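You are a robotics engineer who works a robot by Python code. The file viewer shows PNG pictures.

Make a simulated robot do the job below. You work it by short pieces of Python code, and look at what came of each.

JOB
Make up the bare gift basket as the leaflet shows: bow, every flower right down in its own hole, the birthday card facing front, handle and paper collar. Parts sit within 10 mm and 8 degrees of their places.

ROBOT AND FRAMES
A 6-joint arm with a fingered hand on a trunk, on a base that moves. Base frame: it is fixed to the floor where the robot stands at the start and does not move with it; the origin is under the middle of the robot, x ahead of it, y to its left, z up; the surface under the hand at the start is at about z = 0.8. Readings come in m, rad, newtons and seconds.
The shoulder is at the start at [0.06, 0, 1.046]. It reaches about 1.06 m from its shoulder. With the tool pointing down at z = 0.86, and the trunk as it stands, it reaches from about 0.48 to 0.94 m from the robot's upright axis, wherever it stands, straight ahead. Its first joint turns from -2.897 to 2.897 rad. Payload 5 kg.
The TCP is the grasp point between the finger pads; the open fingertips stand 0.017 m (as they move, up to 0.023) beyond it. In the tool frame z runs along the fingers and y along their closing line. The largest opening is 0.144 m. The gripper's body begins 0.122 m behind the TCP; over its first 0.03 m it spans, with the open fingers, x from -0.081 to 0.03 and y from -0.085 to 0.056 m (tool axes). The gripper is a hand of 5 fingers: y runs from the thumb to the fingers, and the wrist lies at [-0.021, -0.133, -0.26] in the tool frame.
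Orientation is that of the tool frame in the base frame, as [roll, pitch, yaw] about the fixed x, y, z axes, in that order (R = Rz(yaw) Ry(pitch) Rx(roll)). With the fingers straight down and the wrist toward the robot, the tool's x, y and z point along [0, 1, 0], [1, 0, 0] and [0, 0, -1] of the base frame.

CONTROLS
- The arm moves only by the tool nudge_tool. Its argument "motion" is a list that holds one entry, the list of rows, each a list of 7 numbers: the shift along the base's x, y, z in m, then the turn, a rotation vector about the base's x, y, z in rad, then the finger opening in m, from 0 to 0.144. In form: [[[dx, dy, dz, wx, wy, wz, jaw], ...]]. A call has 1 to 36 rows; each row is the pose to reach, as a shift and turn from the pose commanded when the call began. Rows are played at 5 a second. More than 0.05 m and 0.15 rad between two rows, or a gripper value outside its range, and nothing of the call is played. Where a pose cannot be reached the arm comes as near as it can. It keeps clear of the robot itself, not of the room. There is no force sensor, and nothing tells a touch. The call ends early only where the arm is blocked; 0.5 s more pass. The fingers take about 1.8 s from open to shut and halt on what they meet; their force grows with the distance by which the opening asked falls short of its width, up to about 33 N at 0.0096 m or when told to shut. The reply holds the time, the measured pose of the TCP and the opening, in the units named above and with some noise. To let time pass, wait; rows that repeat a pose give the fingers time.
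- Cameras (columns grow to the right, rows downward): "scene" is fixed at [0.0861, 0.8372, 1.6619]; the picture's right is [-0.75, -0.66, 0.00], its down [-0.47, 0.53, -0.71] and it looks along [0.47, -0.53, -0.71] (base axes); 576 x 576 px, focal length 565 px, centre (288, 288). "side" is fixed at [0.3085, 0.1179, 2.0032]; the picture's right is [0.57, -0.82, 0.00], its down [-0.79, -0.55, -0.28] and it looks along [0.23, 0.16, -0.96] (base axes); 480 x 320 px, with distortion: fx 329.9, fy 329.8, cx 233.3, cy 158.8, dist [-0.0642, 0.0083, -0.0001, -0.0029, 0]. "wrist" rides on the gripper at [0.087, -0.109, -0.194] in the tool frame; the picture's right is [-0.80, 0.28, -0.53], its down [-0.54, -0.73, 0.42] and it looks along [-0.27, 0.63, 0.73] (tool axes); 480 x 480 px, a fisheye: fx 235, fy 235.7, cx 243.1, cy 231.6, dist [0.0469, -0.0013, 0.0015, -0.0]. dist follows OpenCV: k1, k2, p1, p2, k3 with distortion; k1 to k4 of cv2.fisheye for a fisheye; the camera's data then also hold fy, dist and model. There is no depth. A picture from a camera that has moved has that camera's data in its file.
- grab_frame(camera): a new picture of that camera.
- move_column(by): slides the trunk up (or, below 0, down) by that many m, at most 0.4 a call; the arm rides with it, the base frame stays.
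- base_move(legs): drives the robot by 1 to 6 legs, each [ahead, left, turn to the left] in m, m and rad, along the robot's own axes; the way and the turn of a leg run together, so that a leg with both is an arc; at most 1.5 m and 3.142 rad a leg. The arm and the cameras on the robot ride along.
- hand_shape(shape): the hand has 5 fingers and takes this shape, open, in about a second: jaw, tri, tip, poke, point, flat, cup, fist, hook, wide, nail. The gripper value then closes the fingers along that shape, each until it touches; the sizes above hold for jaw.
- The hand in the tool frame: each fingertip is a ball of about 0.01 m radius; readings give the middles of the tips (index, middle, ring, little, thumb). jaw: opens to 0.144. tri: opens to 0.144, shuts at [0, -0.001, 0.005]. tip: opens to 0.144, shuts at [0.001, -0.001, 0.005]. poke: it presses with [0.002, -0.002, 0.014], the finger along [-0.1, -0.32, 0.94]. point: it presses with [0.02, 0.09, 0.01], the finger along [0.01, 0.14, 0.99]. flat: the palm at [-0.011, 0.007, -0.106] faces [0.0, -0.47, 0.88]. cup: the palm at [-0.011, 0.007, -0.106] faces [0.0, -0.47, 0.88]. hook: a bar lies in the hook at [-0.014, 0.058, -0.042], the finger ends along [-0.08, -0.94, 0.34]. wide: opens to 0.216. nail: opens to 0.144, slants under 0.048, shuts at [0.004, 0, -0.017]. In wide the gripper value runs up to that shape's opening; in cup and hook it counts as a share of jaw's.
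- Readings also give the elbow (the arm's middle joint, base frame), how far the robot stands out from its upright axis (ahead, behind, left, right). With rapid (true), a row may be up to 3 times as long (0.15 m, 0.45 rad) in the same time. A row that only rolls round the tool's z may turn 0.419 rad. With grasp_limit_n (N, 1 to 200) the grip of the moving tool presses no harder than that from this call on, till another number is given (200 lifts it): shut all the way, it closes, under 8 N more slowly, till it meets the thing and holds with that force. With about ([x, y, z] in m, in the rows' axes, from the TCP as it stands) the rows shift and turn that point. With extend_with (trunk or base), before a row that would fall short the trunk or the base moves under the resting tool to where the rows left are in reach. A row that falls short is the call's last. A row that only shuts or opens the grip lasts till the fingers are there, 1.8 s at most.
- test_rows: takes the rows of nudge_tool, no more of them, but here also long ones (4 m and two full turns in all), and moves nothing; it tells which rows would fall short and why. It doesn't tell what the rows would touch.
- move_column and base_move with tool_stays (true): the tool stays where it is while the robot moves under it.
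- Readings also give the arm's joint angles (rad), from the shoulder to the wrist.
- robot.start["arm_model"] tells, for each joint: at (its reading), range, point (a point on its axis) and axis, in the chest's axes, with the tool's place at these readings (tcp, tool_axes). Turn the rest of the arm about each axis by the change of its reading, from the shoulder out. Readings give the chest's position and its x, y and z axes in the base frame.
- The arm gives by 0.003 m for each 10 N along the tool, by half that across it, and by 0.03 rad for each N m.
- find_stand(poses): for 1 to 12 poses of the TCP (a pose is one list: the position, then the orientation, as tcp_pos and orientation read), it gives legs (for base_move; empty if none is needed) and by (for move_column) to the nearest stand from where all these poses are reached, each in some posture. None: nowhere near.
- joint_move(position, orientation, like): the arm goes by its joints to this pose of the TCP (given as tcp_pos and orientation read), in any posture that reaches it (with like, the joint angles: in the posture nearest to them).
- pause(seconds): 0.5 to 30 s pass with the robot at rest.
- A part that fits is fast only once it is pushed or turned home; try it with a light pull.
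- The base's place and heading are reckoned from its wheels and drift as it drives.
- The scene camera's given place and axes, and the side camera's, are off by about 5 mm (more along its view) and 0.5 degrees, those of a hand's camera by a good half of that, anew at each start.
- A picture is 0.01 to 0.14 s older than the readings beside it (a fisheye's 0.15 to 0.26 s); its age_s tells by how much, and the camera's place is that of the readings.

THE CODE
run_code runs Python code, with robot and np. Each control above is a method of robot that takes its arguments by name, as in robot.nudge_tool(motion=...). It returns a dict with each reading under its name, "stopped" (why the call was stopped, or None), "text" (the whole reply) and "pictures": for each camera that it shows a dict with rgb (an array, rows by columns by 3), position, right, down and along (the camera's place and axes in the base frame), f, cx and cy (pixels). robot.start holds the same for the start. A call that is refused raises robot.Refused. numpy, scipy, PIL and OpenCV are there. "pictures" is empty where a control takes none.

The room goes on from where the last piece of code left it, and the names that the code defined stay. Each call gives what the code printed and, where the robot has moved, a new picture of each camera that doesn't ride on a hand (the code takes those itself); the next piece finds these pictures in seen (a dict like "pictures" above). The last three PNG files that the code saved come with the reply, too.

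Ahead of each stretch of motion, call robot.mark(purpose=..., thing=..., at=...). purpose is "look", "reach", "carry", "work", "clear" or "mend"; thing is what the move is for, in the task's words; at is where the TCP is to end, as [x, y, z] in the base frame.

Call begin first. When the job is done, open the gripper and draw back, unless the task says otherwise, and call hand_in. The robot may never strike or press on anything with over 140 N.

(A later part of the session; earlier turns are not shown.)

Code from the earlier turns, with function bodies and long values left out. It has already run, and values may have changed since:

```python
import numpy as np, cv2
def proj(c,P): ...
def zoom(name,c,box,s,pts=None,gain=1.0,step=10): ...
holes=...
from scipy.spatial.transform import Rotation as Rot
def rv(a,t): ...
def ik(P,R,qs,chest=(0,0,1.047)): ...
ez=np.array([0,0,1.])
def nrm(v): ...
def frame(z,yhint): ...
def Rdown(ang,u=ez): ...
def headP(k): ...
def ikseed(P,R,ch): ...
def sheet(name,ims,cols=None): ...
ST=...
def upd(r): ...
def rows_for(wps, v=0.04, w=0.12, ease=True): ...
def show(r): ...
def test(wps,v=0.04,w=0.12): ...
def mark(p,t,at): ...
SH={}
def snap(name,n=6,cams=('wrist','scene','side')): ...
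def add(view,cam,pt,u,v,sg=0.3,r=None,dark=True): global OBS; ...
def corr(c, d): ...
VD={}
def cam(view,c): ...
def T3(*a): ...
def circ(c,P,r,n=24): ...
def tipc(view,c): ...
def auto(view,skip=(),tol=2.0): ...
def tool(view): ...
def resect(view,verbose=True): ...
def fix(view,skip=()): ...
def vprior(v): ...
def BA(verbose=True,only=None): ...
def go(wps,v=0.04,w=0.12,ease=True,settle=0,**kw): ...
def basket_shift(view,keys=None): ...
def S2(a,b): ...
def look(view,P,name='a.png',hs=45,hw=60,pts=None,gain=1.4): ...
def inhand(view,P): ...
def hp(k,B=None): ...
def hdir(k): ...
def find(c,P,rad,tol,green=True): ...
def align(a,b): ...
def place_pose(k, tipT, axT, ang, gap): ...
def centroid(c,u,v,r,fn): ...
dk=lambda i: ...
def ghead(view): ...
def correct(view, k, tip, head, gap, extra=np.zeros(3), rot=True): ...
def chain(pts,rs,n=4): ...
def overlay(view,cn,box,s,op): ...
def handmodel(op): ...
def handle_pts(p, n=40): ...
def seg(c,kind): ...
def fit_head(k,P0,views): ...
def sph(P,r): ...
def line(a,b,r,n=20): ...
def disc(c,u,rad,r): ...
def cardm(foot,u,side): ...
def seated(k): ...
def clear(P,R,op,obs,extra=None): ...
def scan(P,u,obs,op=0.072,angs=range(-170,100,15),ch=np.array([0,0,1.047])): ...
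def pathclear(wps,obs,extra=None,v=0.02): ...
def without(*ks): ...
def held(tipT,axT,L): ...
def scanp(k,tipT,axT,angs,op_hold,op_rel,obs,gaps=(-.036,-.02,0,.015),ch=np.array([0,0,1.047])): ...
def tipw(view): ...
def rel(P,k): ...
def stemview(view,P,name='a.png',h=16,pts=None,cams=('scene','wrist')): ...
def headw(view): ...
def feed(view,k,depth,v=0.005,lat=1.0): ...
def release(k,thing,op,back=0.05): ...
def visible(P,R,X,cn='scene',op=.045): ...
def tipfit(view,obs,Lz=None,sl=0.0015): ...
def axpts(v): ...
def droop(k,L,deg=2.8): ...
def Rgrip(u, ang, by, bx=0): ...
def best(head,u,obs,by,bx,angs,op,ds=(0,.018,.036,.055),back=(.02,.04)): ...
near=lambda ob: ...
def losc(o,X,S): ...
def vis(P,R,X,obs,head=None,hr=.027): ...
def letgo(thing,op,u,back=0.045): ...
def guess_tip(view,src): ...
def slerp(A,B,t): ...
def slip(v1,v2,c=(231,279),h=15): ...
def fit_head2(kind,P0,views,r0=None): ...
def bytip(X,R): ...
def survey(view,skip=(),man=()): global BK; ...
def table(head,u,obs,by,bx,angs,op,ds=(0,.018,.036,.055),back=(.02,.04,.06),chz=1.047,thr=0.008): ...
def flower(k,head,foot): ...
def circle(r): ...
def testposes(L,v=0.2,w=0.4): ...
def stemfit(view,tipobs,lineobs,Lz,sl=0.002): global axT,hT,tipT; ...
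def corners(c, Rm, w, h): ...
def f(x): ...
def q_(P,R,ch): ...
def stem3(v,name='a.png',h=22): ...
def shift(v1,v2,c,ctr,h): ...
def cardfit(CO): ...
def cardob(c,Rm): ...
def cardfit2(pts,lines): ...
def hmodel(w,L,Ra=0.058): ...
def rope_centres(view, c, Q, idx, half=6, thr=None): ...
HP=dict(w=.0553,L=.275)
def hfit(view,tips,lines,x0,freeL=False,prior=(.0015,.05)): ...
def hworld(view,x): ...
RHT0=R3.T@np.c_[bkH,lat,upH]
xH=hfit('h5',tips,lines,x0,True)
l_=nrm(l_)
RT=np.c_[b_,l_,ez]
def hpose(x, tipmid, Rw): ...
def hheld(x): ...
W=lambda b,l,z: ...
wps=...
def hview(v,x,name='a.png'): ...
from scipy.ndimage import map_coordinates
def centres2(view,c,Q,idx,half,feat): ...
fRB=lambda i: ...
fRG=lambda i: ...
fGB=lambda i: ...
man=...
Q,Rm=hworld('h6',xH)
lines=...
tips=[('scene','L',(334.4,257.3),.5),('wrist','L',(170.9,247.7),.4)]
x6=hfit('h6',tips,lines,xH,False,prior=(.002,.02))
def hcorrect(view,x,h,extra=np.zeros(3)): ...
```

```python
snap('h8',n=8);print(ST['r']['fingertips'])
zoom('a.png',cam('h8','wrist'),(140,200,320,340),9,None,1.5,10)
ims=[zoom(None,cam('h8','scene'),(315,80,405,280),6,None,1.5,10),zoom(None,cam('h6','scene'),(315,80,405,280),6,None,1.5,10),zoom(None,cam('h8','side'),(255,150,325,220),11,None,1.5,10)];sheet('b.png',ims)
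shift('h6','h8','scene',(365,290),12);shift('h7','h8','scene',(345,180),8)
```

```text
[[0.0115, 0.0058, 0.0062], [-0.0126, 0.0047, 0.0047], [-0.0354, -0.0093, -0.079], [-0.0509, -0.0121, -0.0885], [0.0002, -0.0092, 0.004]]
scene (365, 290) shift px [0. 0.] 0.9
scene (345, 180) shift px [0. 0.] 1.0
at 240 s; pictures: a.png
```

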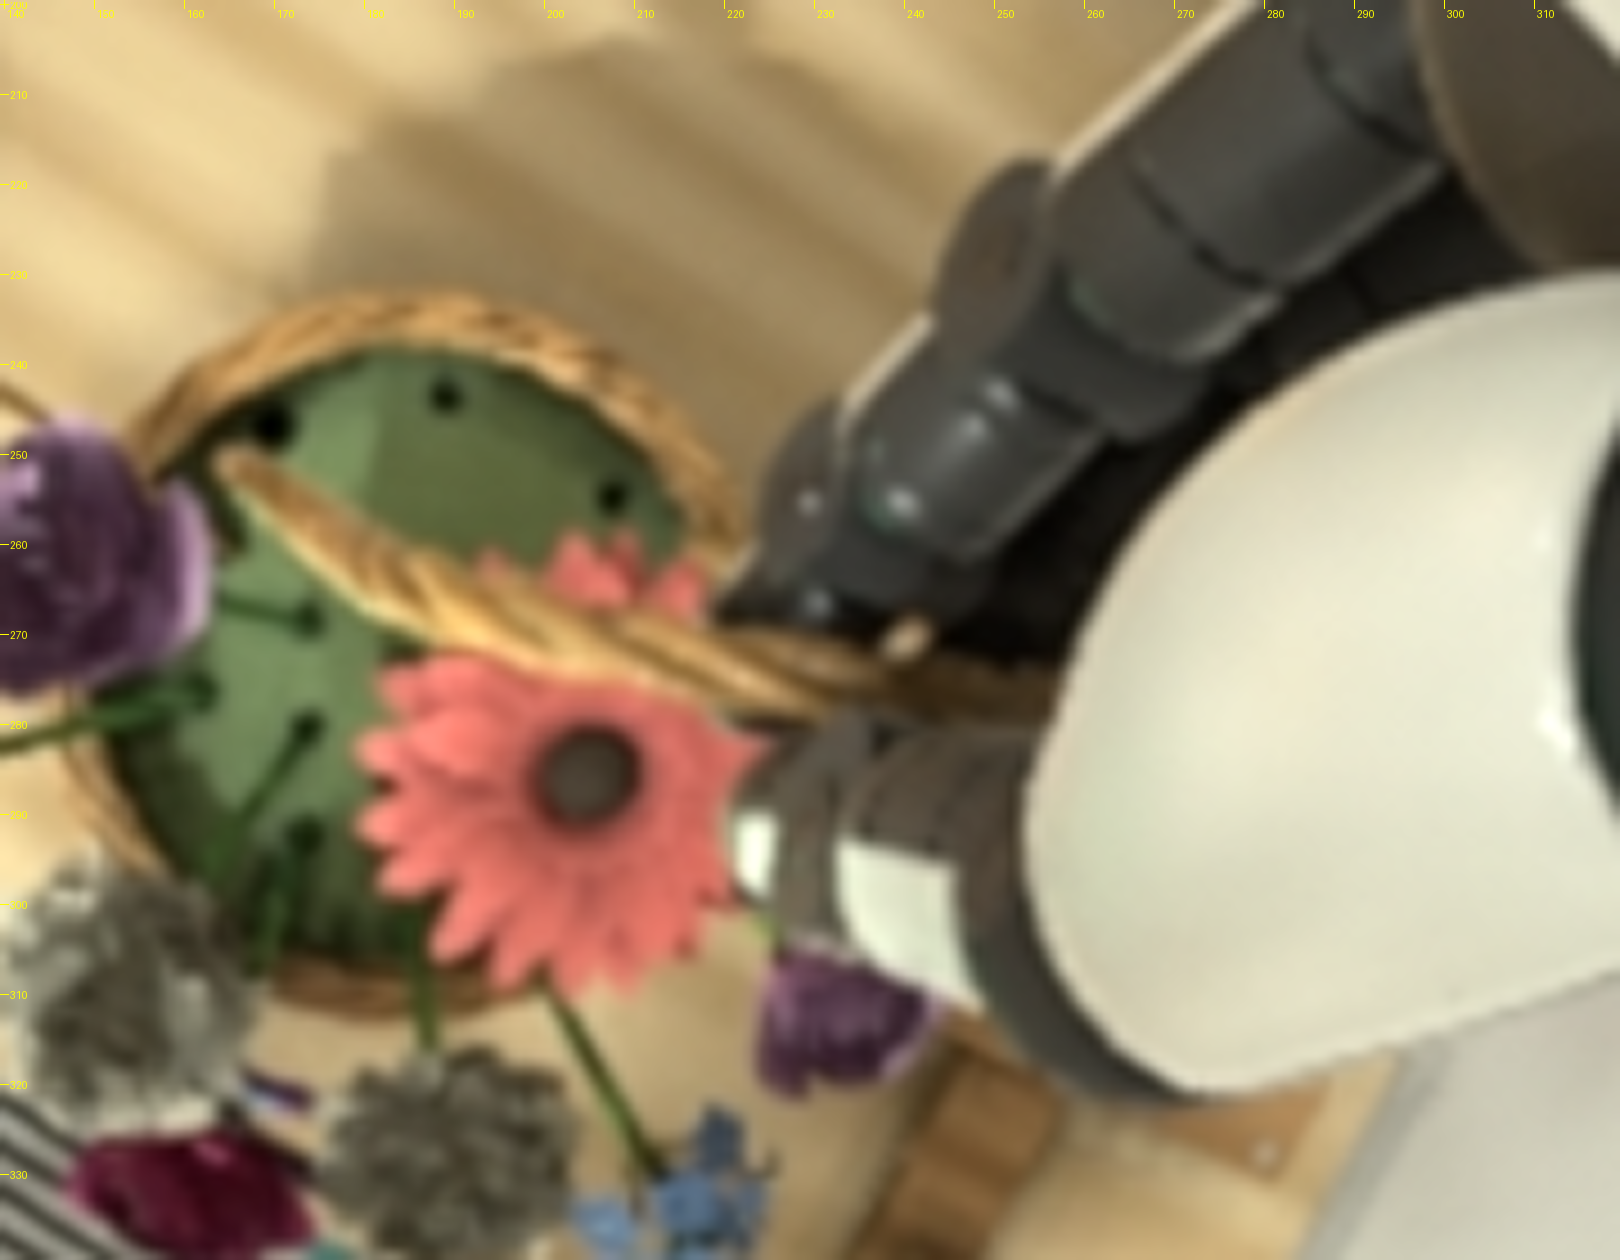

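View /workdir/runs/start0/b.png

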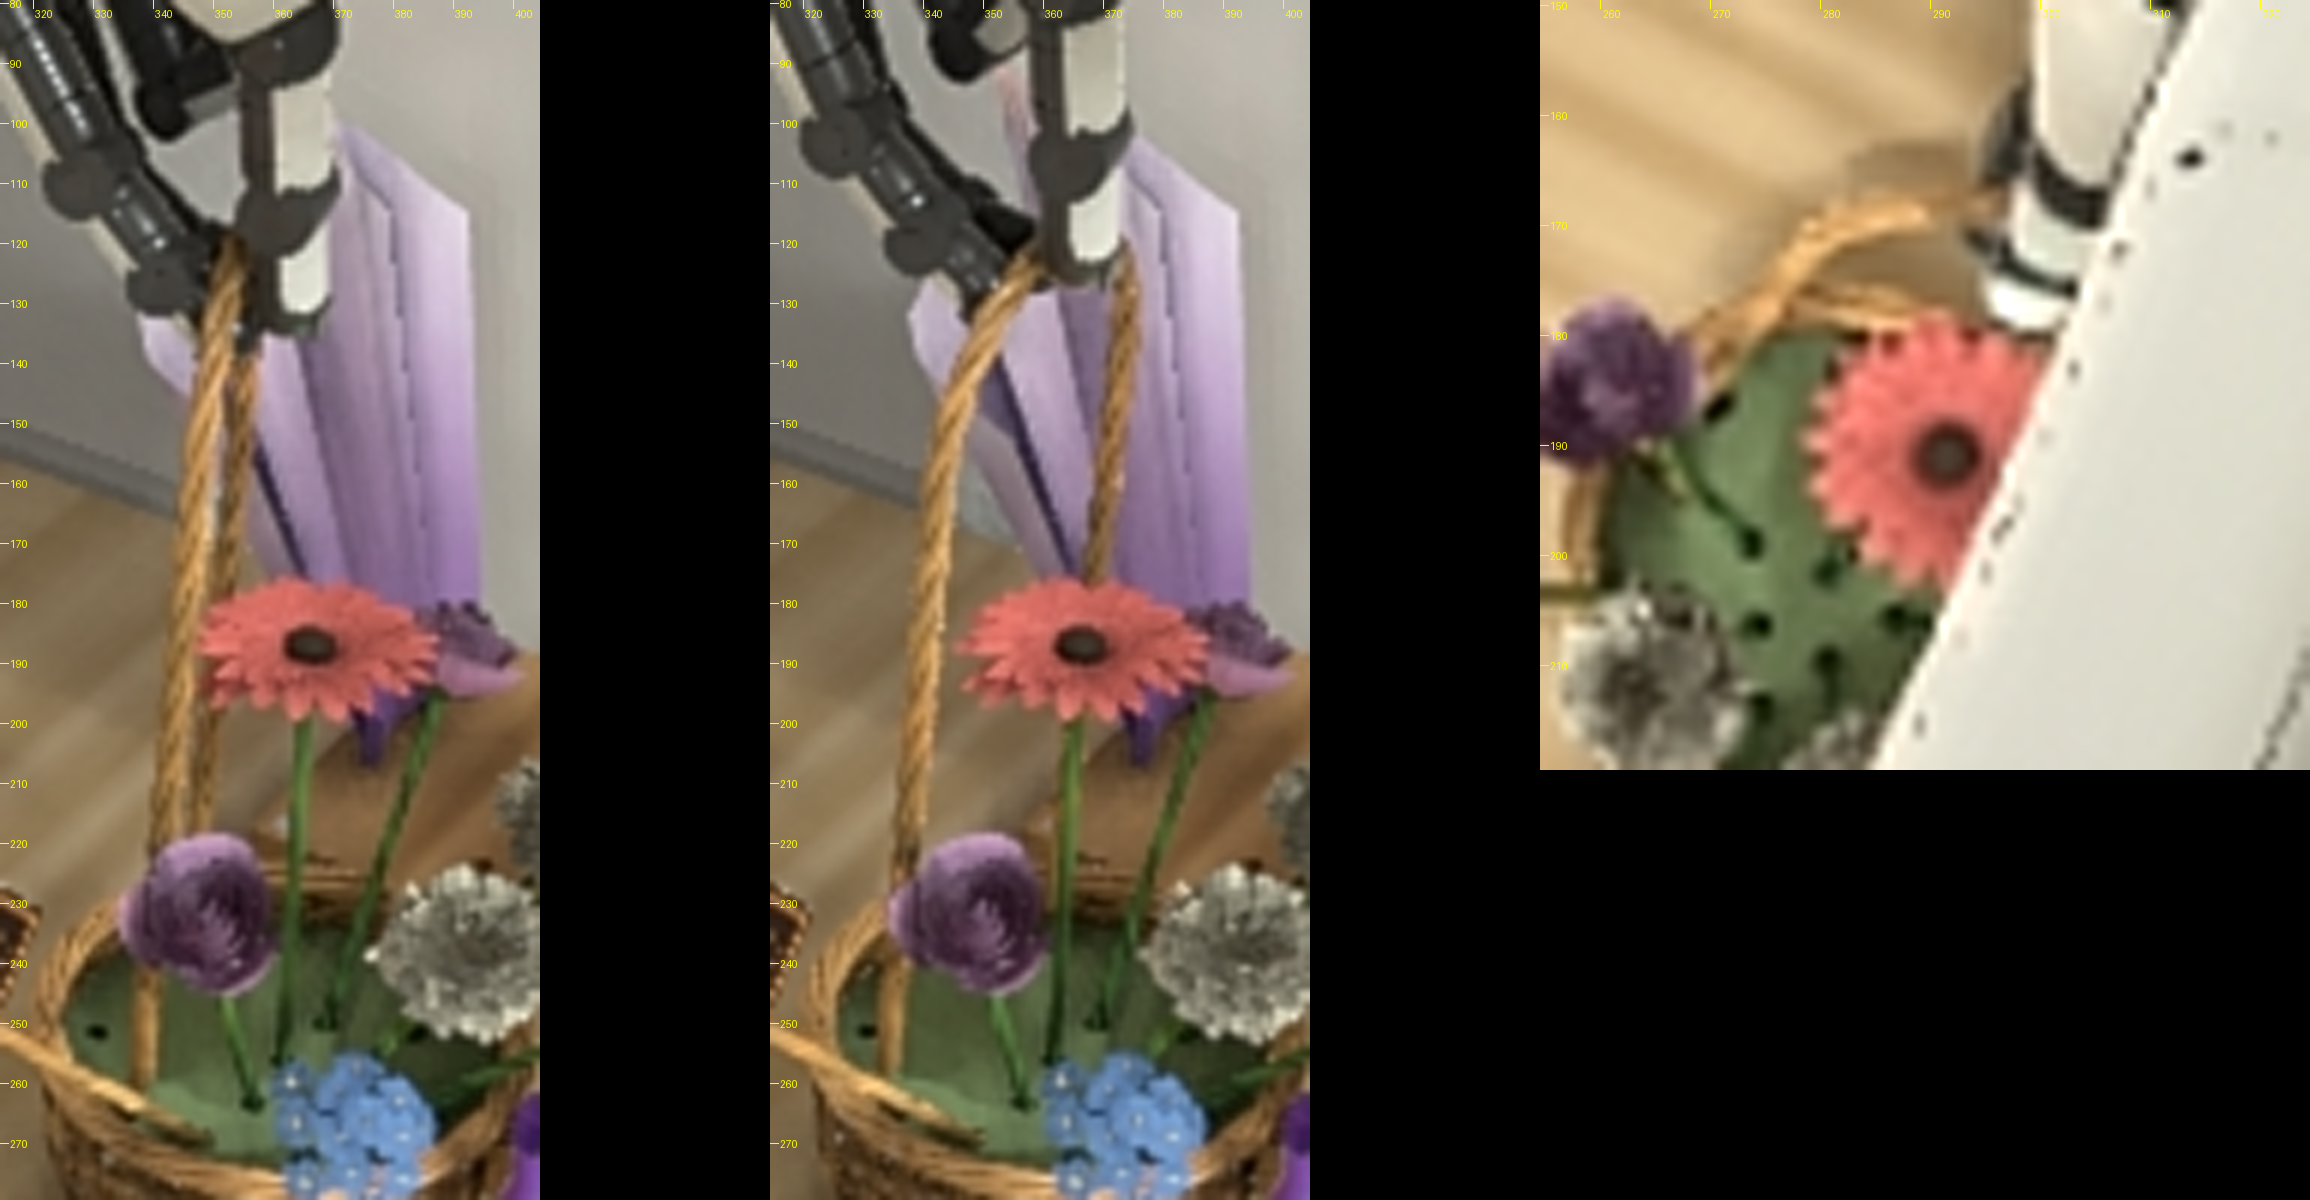

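```python
man=[('wrist','colL',(189.0,243.5)),('wrist','colR',(207.7,254.7)),('wrist','purL',(173.8,268.4)),('wrist','carL',(173.7,280.3)),('wrist','hanL',(169.7,246.8)),('scene','colL',(330.7,251.3)),('side','purL',(273.8,199.0)),('side','carL',(274.3,206.3)),('side','carR',(280.6,209.6)),('side','gerb',(280.8,201.7)),('side','purR',(286.9,205.8))]
survey('h8',skip=('hanR',),man=man)
lines={'scene':[(352.5,125),(349.7,137),(347.5,150),(345.5,165),(343.8,185),(342.3,205),(341.3,218),(339,245),(338.3,256),(355.5,140),(353.5,155),(351.7,170),(348.3,205),(347.5,215)],'wrist':[(172,256.5),(182,264.5),(192,268.5),(205,271),(220,274),(240,275.5),(255,277.5)],'side':[(271,183),(276,175),(280,170.5),(286,169),(294,168.5)]}
p8,R8=tool('h8');Rw=rv(ez,np.radians(25))@RT;xg=np.r_[0,0,-.012,Rot.from_matrix(R8.T@Rw@RHT0.T).as_rotvec(),.2734,.0553]
x8=hfit('h8',[('wrist','L',(165.5,251.3),.4)],lines,xg,False,prior=(.02,.3));Q,Rm=hworld('h8',x8);print('apex',Q[59],Rm,np.degrees(Rot.from_matrix(RT.T@Rm).as_euler('xyz')))
ctr_=hp('gerb');print('tips b,l,z,radius',[(((q-ctr_)@RT).round(4),np.linalg.norm((q-ctr_)[:2]).round(4)) for q in(Q[0],Q[-1])])
hview('h8',x8)
```

```text
survey h8 {'wrist': ['colL', 'colR', 'purL', 'carL', 'hanL'], 'scene': ['colL'], 'side': ['purL', 'carL', 'carR', 'gerb', 'purR']} VD [ 0.6 -0.2  0.1  0.5  1.9  0.1] basket mm [3.7 0.7] deg -0.6 rms px 0.1
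x [ 0.003   0.0004 -0.0133  0.0332 -0.1576 -0.3624  0.2734  0.0553] res [ 0.1  0.  -0.1 -0.   0.1  0.1 -0.  -0.   0.4 -2.8 -0.4 -1.5 -2.  -2.5 -2.2 -1.4 -0.9 -0.5  0.3 -1.5 -0.2  0.5  0.3 -0.2 -0.   0.3  2.5  1.   1.4 -2.1 -0.5
  0.9  0.9  1.3  1.2  1.1]
apex [0.5906 0.0911 1.1706] [[ 0.879  -0.4769  0.004 ]
 [ 0.4769  0.8788 -0.0179]
 [ 0.005   0.0176  0.9998]] [ 1.0088 -0.2882 22.3495]
tips b,l,z,radius [(array([0.0219, 0.061 , 0.0222]), np.float64(0.0649)), (array([ 0.064 , -0.0412,  0.0202]), np.float64(0.0761))]
hanL [169.8 246.9] [270.4 186.1] [334.3 265.2]
hanR [213. 273.] [299.2 201. ] [361.7 236.3]
colL [189.1 243.2] [282.1 183.1] [330.7 251.4]
colR [207.7 254.8] [294.5 189.6] [342.7 239.1]
gerb [184.3 273.2] [280.7 201.7] [361.8 256.4]
purL [173.6 268.5] [273.8 199. ] [356.9 263.7]
purR [193.4 280. ] [286.9 205.8] [369.  250.2]
tip hanL [165.7 250.2] [268.4 186.5] [337.8 260.6] [-9.8  5.3 21.8]
tip hanR [217.4 258.2] [300.6 190. ] [346.2 227.1] [31.8 13.8 19.4]
at 240 s; pictures: a.png, b.png
```

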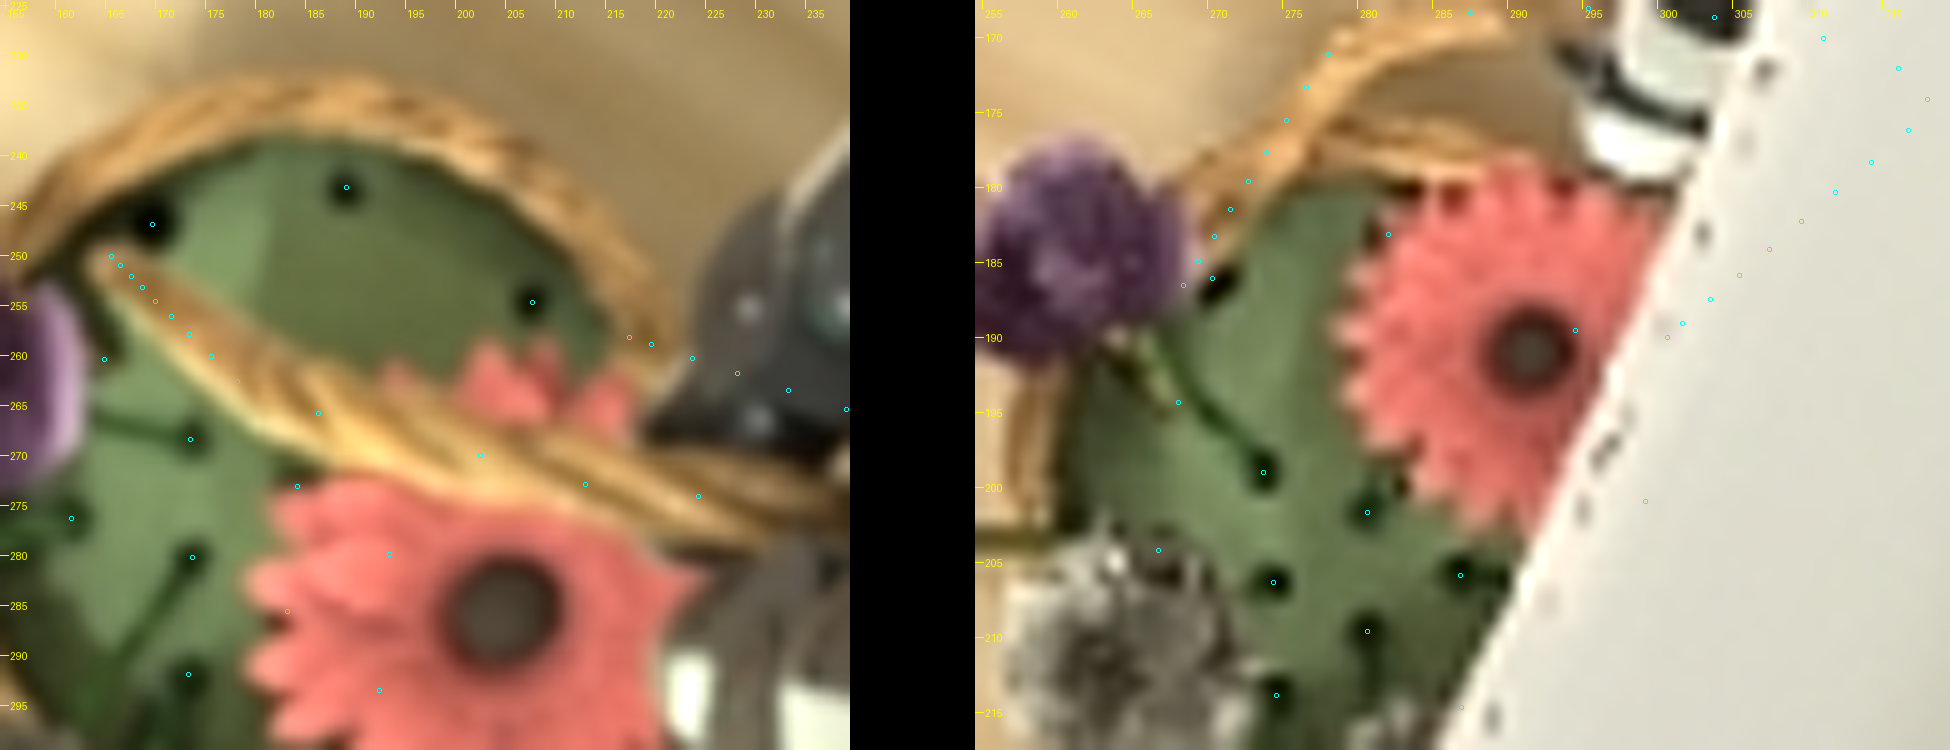

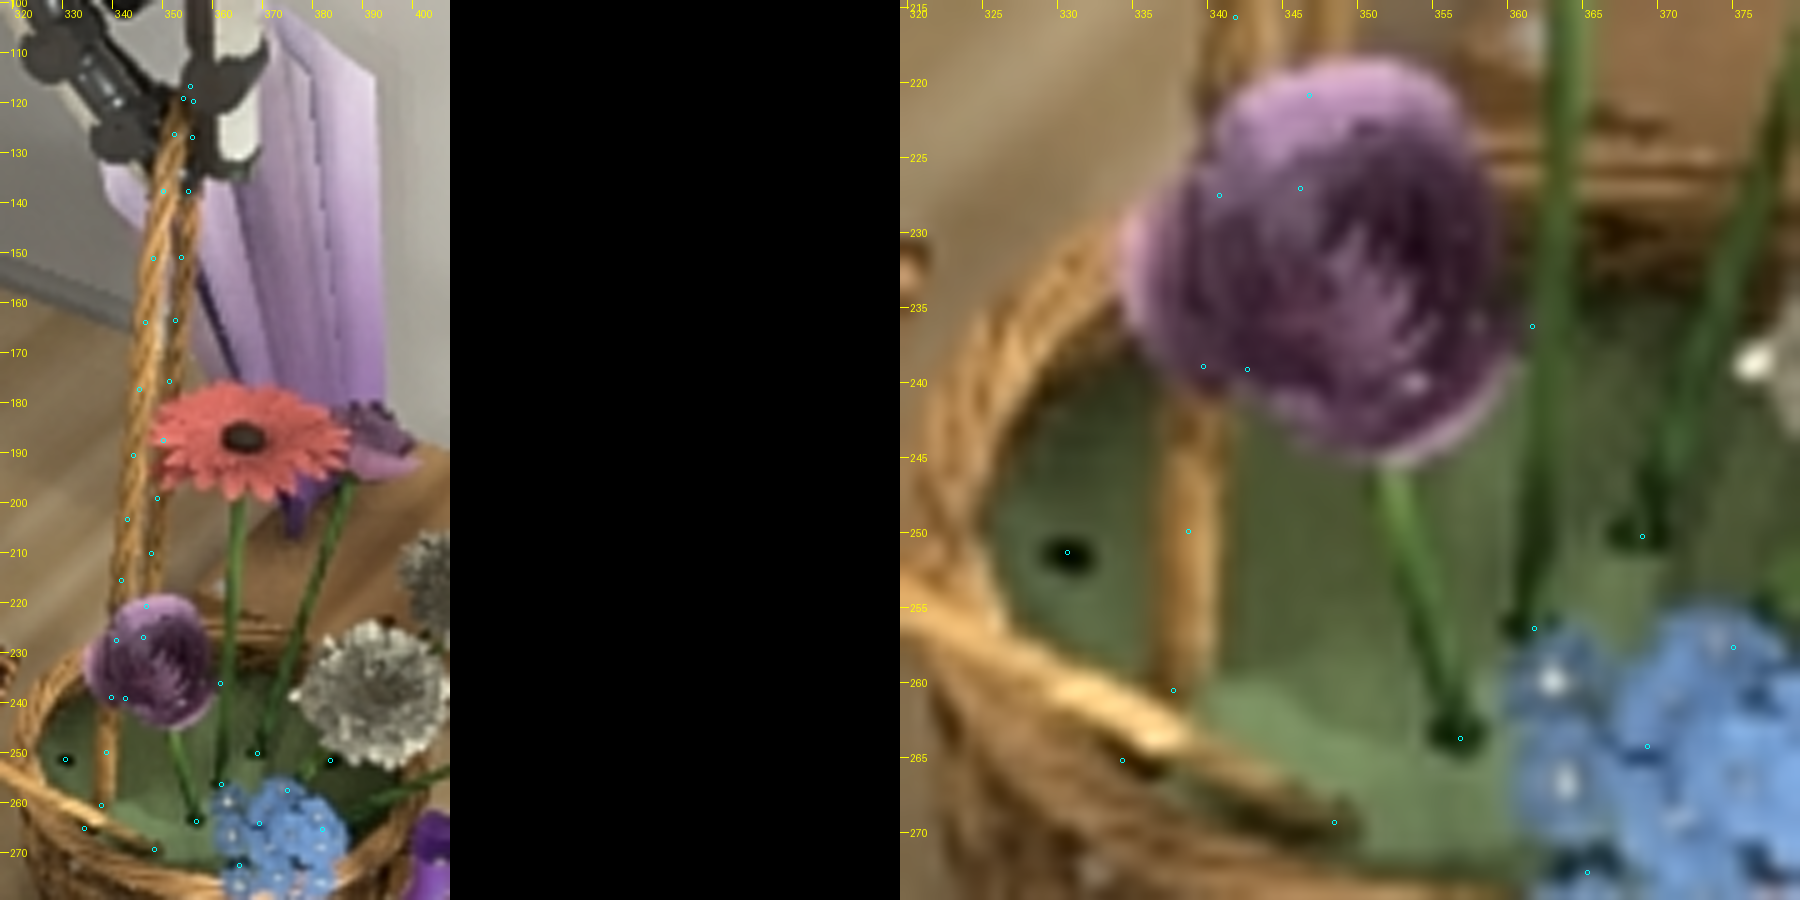

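```python
def hyaw(view,x,h=None,extra=np.zeros(3),gain=1.0):
    l_=hp('hanL')-hp('hanR');mid=.5*(hp('hanL')+hp('hanR'));Q,Rm=hworld(view,x);p,R=tool(view);d=Q[0]-Q[-1]
    a=(np.arctan2(l_[1],l_[0])-np.arctan2(d[1],d[0]))*gain;dR=rv(ez,a);tm=.5*(Q[0]+Q[-1]);tg=mid+extra;tg[2]=tm[2] if h is None else mid[2]+h
    pn=tg+dR@(p-tm);print('yaw deg',np.degrees(a).round(2),'shift',((pn-p)*1000).round(1));return ST['cP']+(pn-p),dR@ST['cR'],None
wp=hyaw('h8',x8,0.022);t=test([wp],v=.004,w=.03);assert t['text'].startswith('every')
mark('mend','handle',wp[0]);go([wp],v=0.004,w=0.03,settle=4)
snap('h9',n=8);shift('h8','h9','wrist',(205,272),8);hview('h9',x8)
```

```text
yaw deg -22.13 shift [-12.8  -8.1   1.4]
14 every row is in reach
fingertips at the last pose, as now bent (base frame): [[0.576, 0.092, 1.151], [0.569, 0.068, 1.153], [0.588, 0.041, 1.235], [0.586, 0.025, 1.244], [0.561, 0.084, 1.16]]
t 244.2 stop None tcp [0.5711 0.0807 1.16  ] dP [-1.0802  0.3279  0.7712] dR [-4.8552  3.9096 -2.9073] open 0.0004 q [-0.124, 0.19, 0.0, 1.566, -0.515, 1.487, -0.007] ch 1.1506
wrist (205, 272) shift px [1.25  3.625] 0.48
hanL [165.3 248.4] [270.4 186.1] [334.3 265.2]
hanR [215.1 256.6] [299.2 201. ] [361.7 236.3]
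colL [182.  237.7] [282.1 183.1] [330.7 251.4]
colR [203.6 241.6] [294.5 189.6] [342.7 239.1]
gerb [188.4 267.3] [280.7 201.7] [361.8 256.4]
purL [176.7 266.9] [273.8 199. ] [356.9 263.7]
purR [199.4 270.2] [286.9 205.8] [369.  250.2]
tip hanL [165.7 250.2] [270.9 185.3] [336.  256.9] [-2.2 -0.2 23.6]
tip hanR [217.5 258.2] [300.2 200.5] [363.3 228.9] [-1.8 -0.  21. ]
at 244 s; pictures: scene, side, a.png, b.png
```

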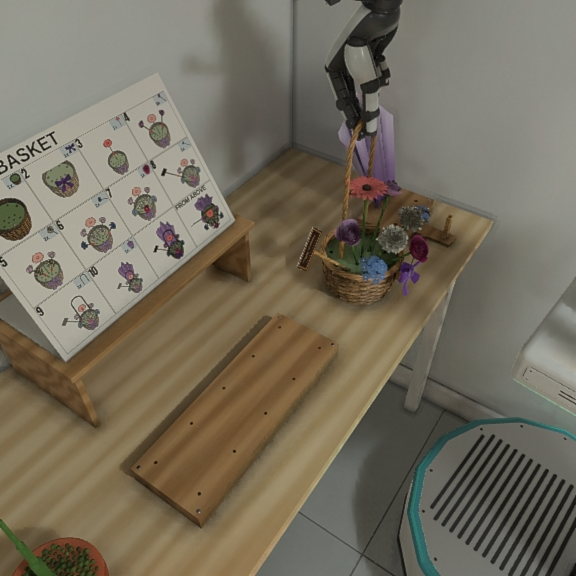

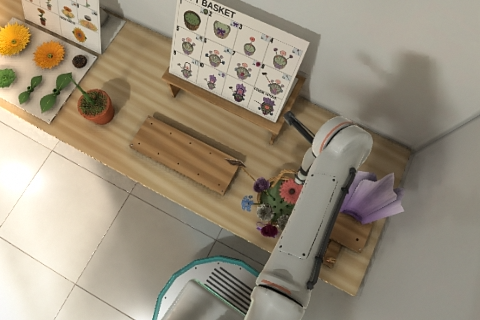

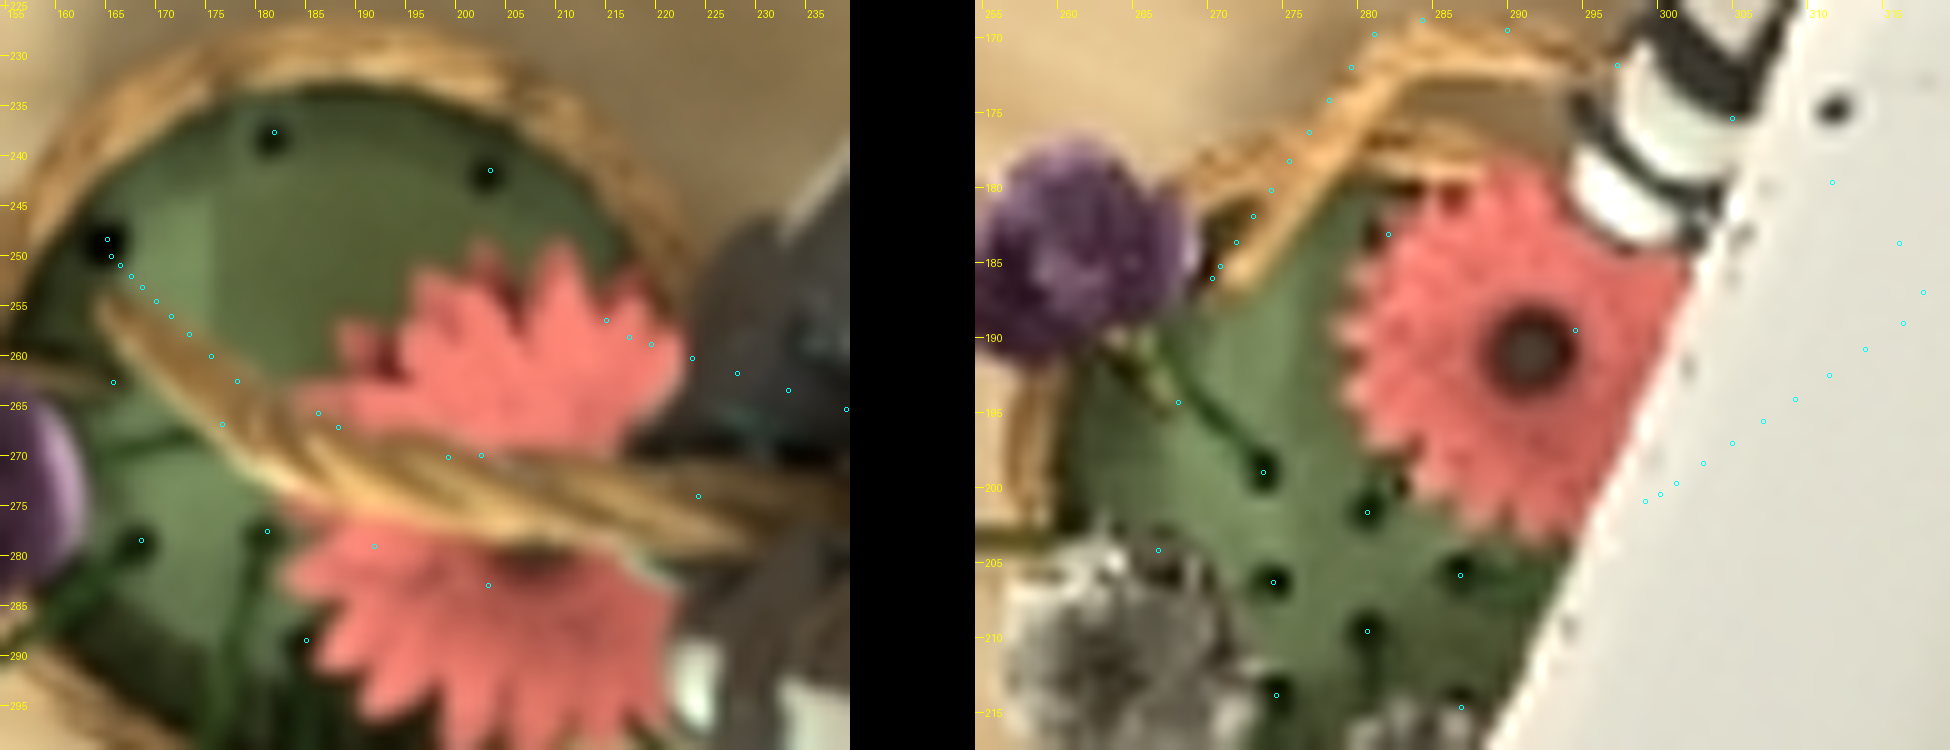

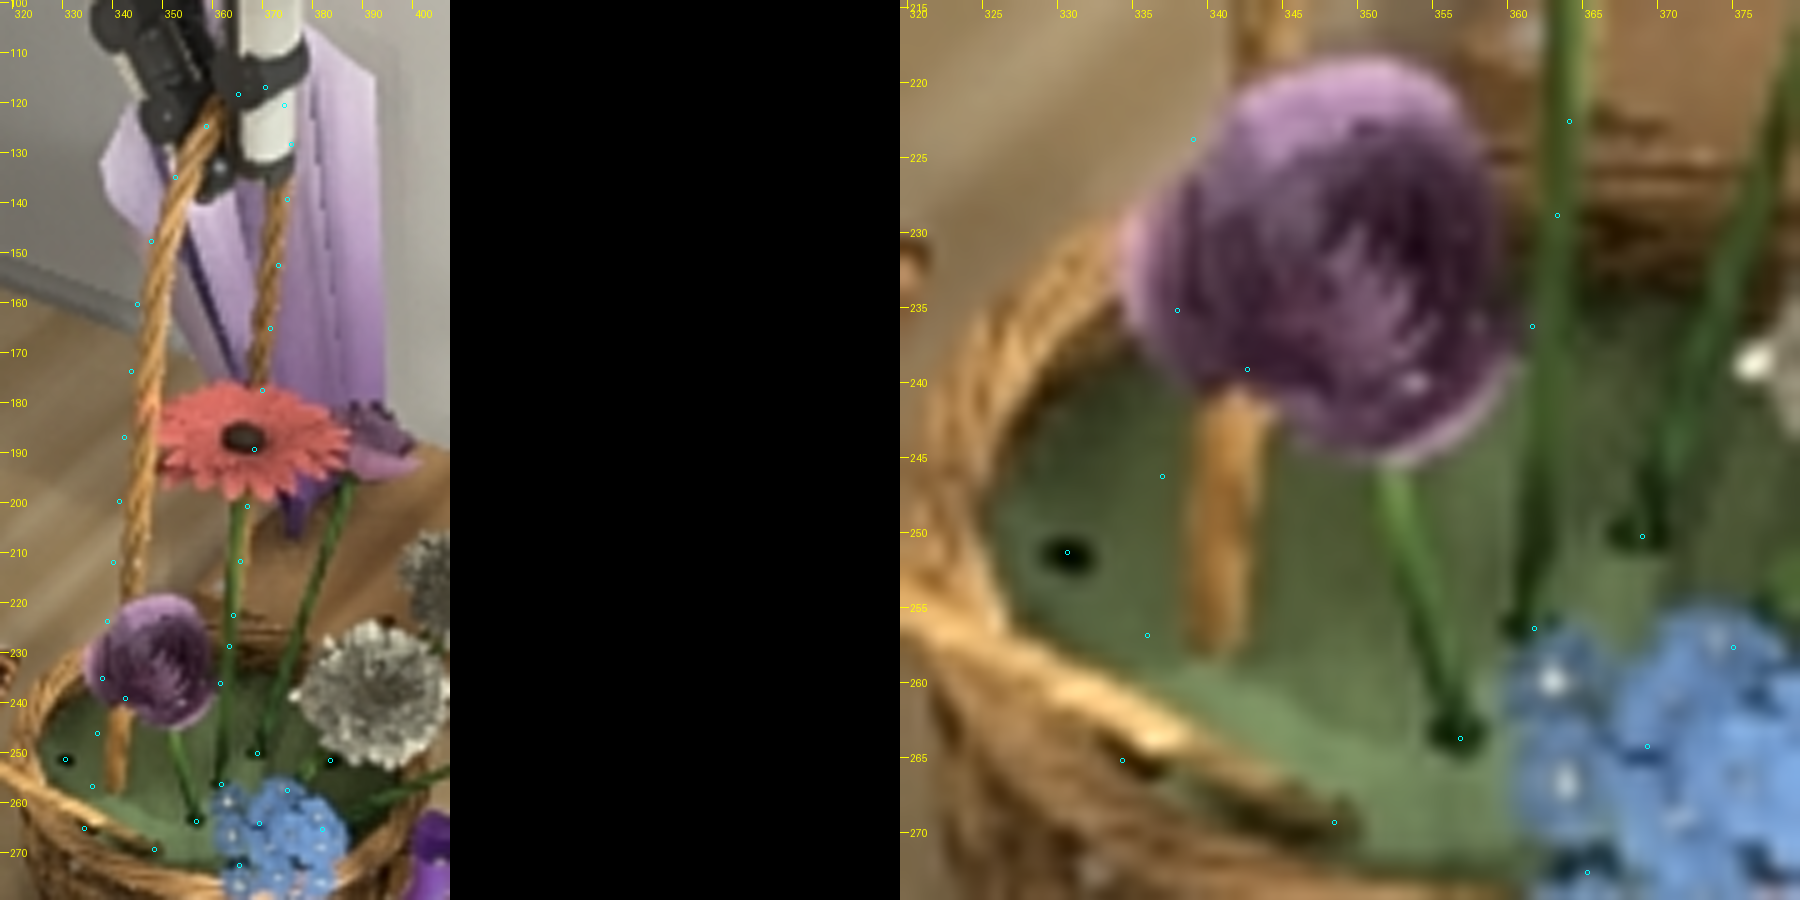

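```python
def dark(view,c,uv,rad=3.0):
    g=SH[view][c]['rgb'].sum(2);u0,v0=uv
    for it in range(3):
        yy,xx=np.mgrid[int(v0)-7:int(v0)+9,int(u0)-7:int(u0)+9];d=np.hypot(xx-u0,yy-v0);G=g[yy,xx];bg=np.percentile(G[(d>rad)&(d<rad+1.5)],30);w=np.clip(bg*.85-G,0,None)*(d<=rad+.5)
        u0,v0=(w*xx).sum()/w.sum(),(w*yy).sum()/w.sum()
    return (u0,v0)
SIDE=[('scene','colL',(330.7,251.3)),('side','purL',(273.8,199.0)),('side','carL',(274.3,206.3)),('side','carR',(280.6,209.6)),('side','gerb',(280.8,201.7)),('side','purR',(286.9,205.8))]
def surv(view,keys,skip=()):
    man=[('wrist',a,dark(view,'wrist',proj(cam(view,'wrist'),hp(a)))) for a in keys];print([(m[1],np.round(m[2],1).tolist()) for m in man]);survey(view,skip=tuple(holes),man=man+SIDE)
def hmeas(view,x0,tips,extra={},prior=(.01,.1)):
    x=hfit(view,tips,extra,x0,False,prior=prior)
    for it in range(2):
        Q,Rm=hworld(view,x)
        lines={'scene':centres2(view,'scene',Q,[2,4],4.5,fRG)+centres2(view,'scene',Q,list(range(17,23,2))+list(range(32,48,3)),5,fRB)+centres2(view,'scene',Q,range(78,92,3),4.5,fGB),'wrist':centres2(view,'wrist',Q,[10,20,30],8,fRG)+centres2(view,'wrist',Q,[46,49,52],9,fGB)}
        for c in extra: lines[c]=lines.get(c,[])+extra[c]
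        x=hfit(view,tips,lines,x,False,prior=prior)
    Q,Rm=hworld(view,x);print('tilt/yaw',np.degrees(Rot.from_matrix(RT.T@Rm).as_euler('xyz')).round(1));return x
surv('h9',('colL','colR','hanL','bluL'))
x9=hmeas('h9',x8,[('wrist','L',(165.9,255.8),.4),('scene','L',(340.5,256.6),.4),('side','L',(271.6,186.6),.4)],{'scene':[(373.3,142),(370.0,165),(366.2,205),(347.5,180)],'side':[(287,171.3),(293,171.8)]})
hview('h9',x9)
```

```text
[('colL', [181.8, 238.4]), ('colR', [203.3, 241.7]), ('hanL', [164.4, 248.9]), ('bluL', [167.6, 279.6])]
survey h9 {'wrist': ['colL', 'colR', 'hanL', 'bluL'], 'scene': ['colL'], 'side': ['purL', 'carL', 'carR', 'gerb', 'purR']} VD [ 0.3 -0.4  0.9  1.7  1.6  0. ] basket mm [3.7 0.7] deg -0.8 rms px 0.22
x [ 0.0012 -0.003  -0.0157  0.038  -0.2095 -0.4462  0.2734  0.0553] res [-0.2 -0.3 -0.2  0.  -0.5 -0.8 -0.1 -0.   0.2 -1.1  0.3 -0.1 -2.2  2.8  0.   1.3 -1.2 -0.1  0.8 -0. ]
x [-0.0009  0.0007 -0.0163  0.0461 -0.2    -0.4477  0.2734  0.0553] res [-0.2  0.4 -0.1  0.1  0.1 -0.   0.  -0.1  1.  -2.2 -0.4 -0.4 -1.6  2.5  0.2 -0.1 -1.2  0.2 -0.7  0.7 -0.3 -0.8 -0.1 -1.   0.4  0.5  0.3 -0.  -0.8  0.7 -1.7
  1.  -0.5 -0.3 -0.4  0.2  0.2  0.1  1.4  1.2]
x [-0.001   0.0013 -0.0165  0.0494 -0.1977 -0.4476  0.2734  0.0553] res [-0.   0.1 -0.   0.   0.   0.  -0.   0.   0.6 -2.  -0.3 -0.1 -1.9  2.5  0.2 -0.2 -1.   0.3 -0.9 -0.6  0.  -0.5  0.3 -0.8  0.3  0.4  0.3  0.1 -0.9  0.6 -1.6
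  1.3 -0.3  0.  -0.4  0.3  2.9 -1.6  1.7  1.5]
tilt/yaw [1.6 0.7 5.9]
hanL [164.7 249. ] [270.4 186. ] [334.3 265.1]
hanR [214.6 257.3] [299.2 201. ] [361.8 236.3]
colL [181.5 238.3] [282.1 183.1] [330.7 251.3]
colR [203.1 242.3] [294.6 189.6] [342.8 239.1]
gerb [187.7 268. ] [280.7 201.7] [361.8 256.4]
purL [176.1 267.5] [273.8 199. ] [356.8 263.7]
purR [198.7 270.9] [286.8 205.9] [369.  250.3]
tip hanL [166.1 255. ] [270.9 187.6] [340.4 256.6] [-10.3  -3.6  26. ]
tip hanR [218.6 257.9] [301.4 200.1] [363.  227.2] [ 1.1 -2.8 22.4]
at 244 s; pictures: a.png, b.png
```

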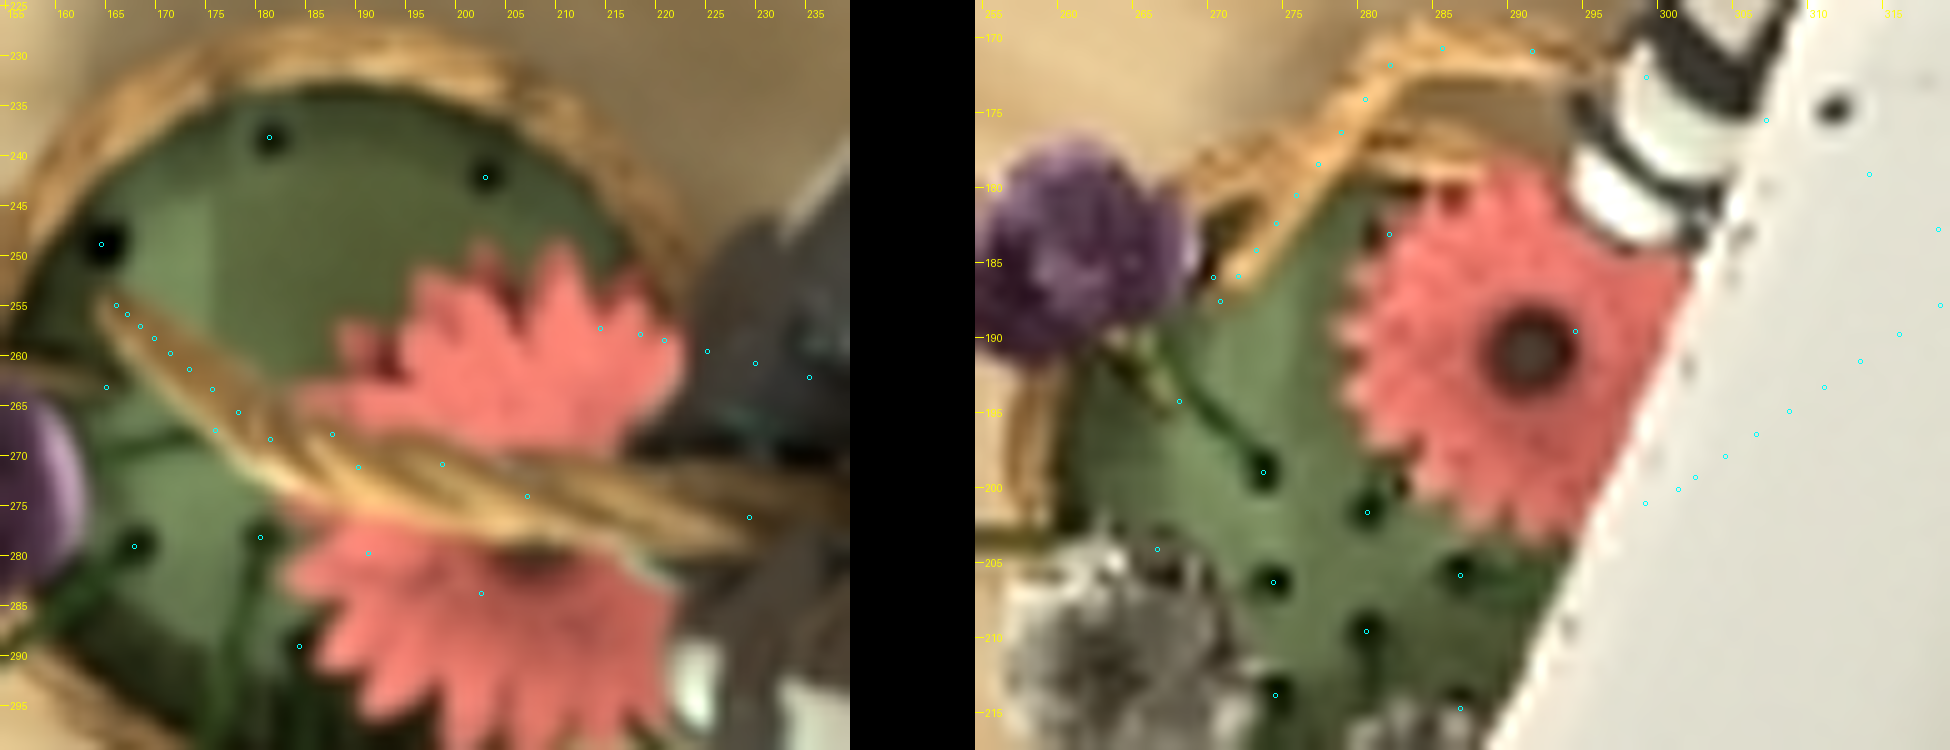

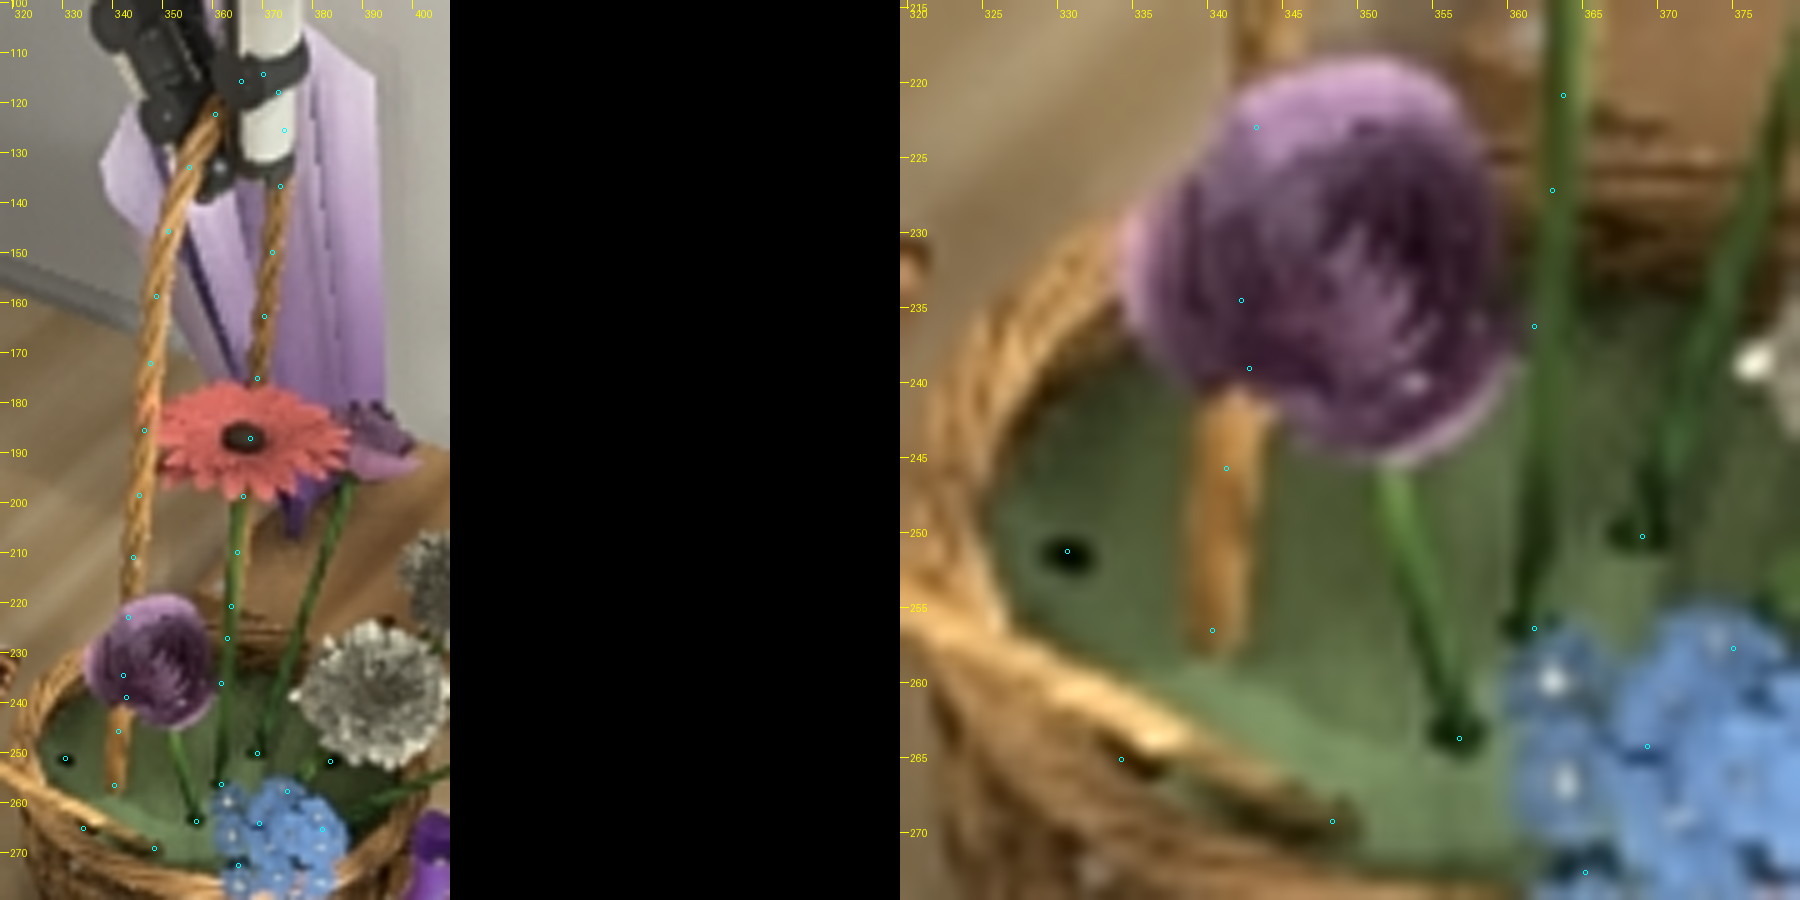

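```python
wp=hyaw('h9',x9,0.0115)
go([wp],v=0.002,w=0.015,settle=4)
snap('h10',n=8);shift('h9','h10','wrist',(185,268),8);surv('h10',('colL','colR'));hview('h10',x9)
```

```text
yaw deg -5.89 shift [  3.9   4.1 -12.7]
t 246.7 stop None tcp [0.5744 0.0846 1.1469] dP [-1.6395  0.1253  0.3447] dR [-3.1416  4.9314  2.7923] open 0.0004 q [-0.131, 0.201, 0.0, 1.583, -0.518, 1.463, 0.115] ch 1.1506
wrist (185, 268) shift px [1.125 0.5  ] 0.81
[('colL', [182.7, 241.5]), ('colR', [205.2, 242.4])]
survey h10 {'wrist': ['colL', 'colR'], 'scene': ['colL'], 'side': ['purL', 'carL', 'carR', 'gerb', 'purR']} VD [ 0.6 -0.5  0.1  1.4  2.1  0.7] basket mm [3.7 0.7] deg -0.3 rms px 0.13
hanL [167. 254.] [270.3 186.1] [334.4 265.3]
hanR [218.5 256.5] [299.2 200.9] [361.5 236.2]
colL [182.8 241.2] [282.  183.1] [330.6 251.5]
colR [205.2 242.6] [294.4 189.5] [342.6 239.2]
gerb [192.5 270.4] [280.7 201.7] [361.8 256.4]
purL [180.7 271.4] [273.7 199. ] [356.9 263.7]
purR [204.  272.1] [286.9 205.8] [368.9 250.2]
tip hanL [166.1 255. ] [270.  185.3] [334.7 261.2] [-1.2  2.2 13.6]
tip hanR [218.6 257.9] [298.8 200.7] [362.3 233.7] [-2.3  2.4  9.9]
at 247 s; pictures: scene, side, a.png, b.png
```

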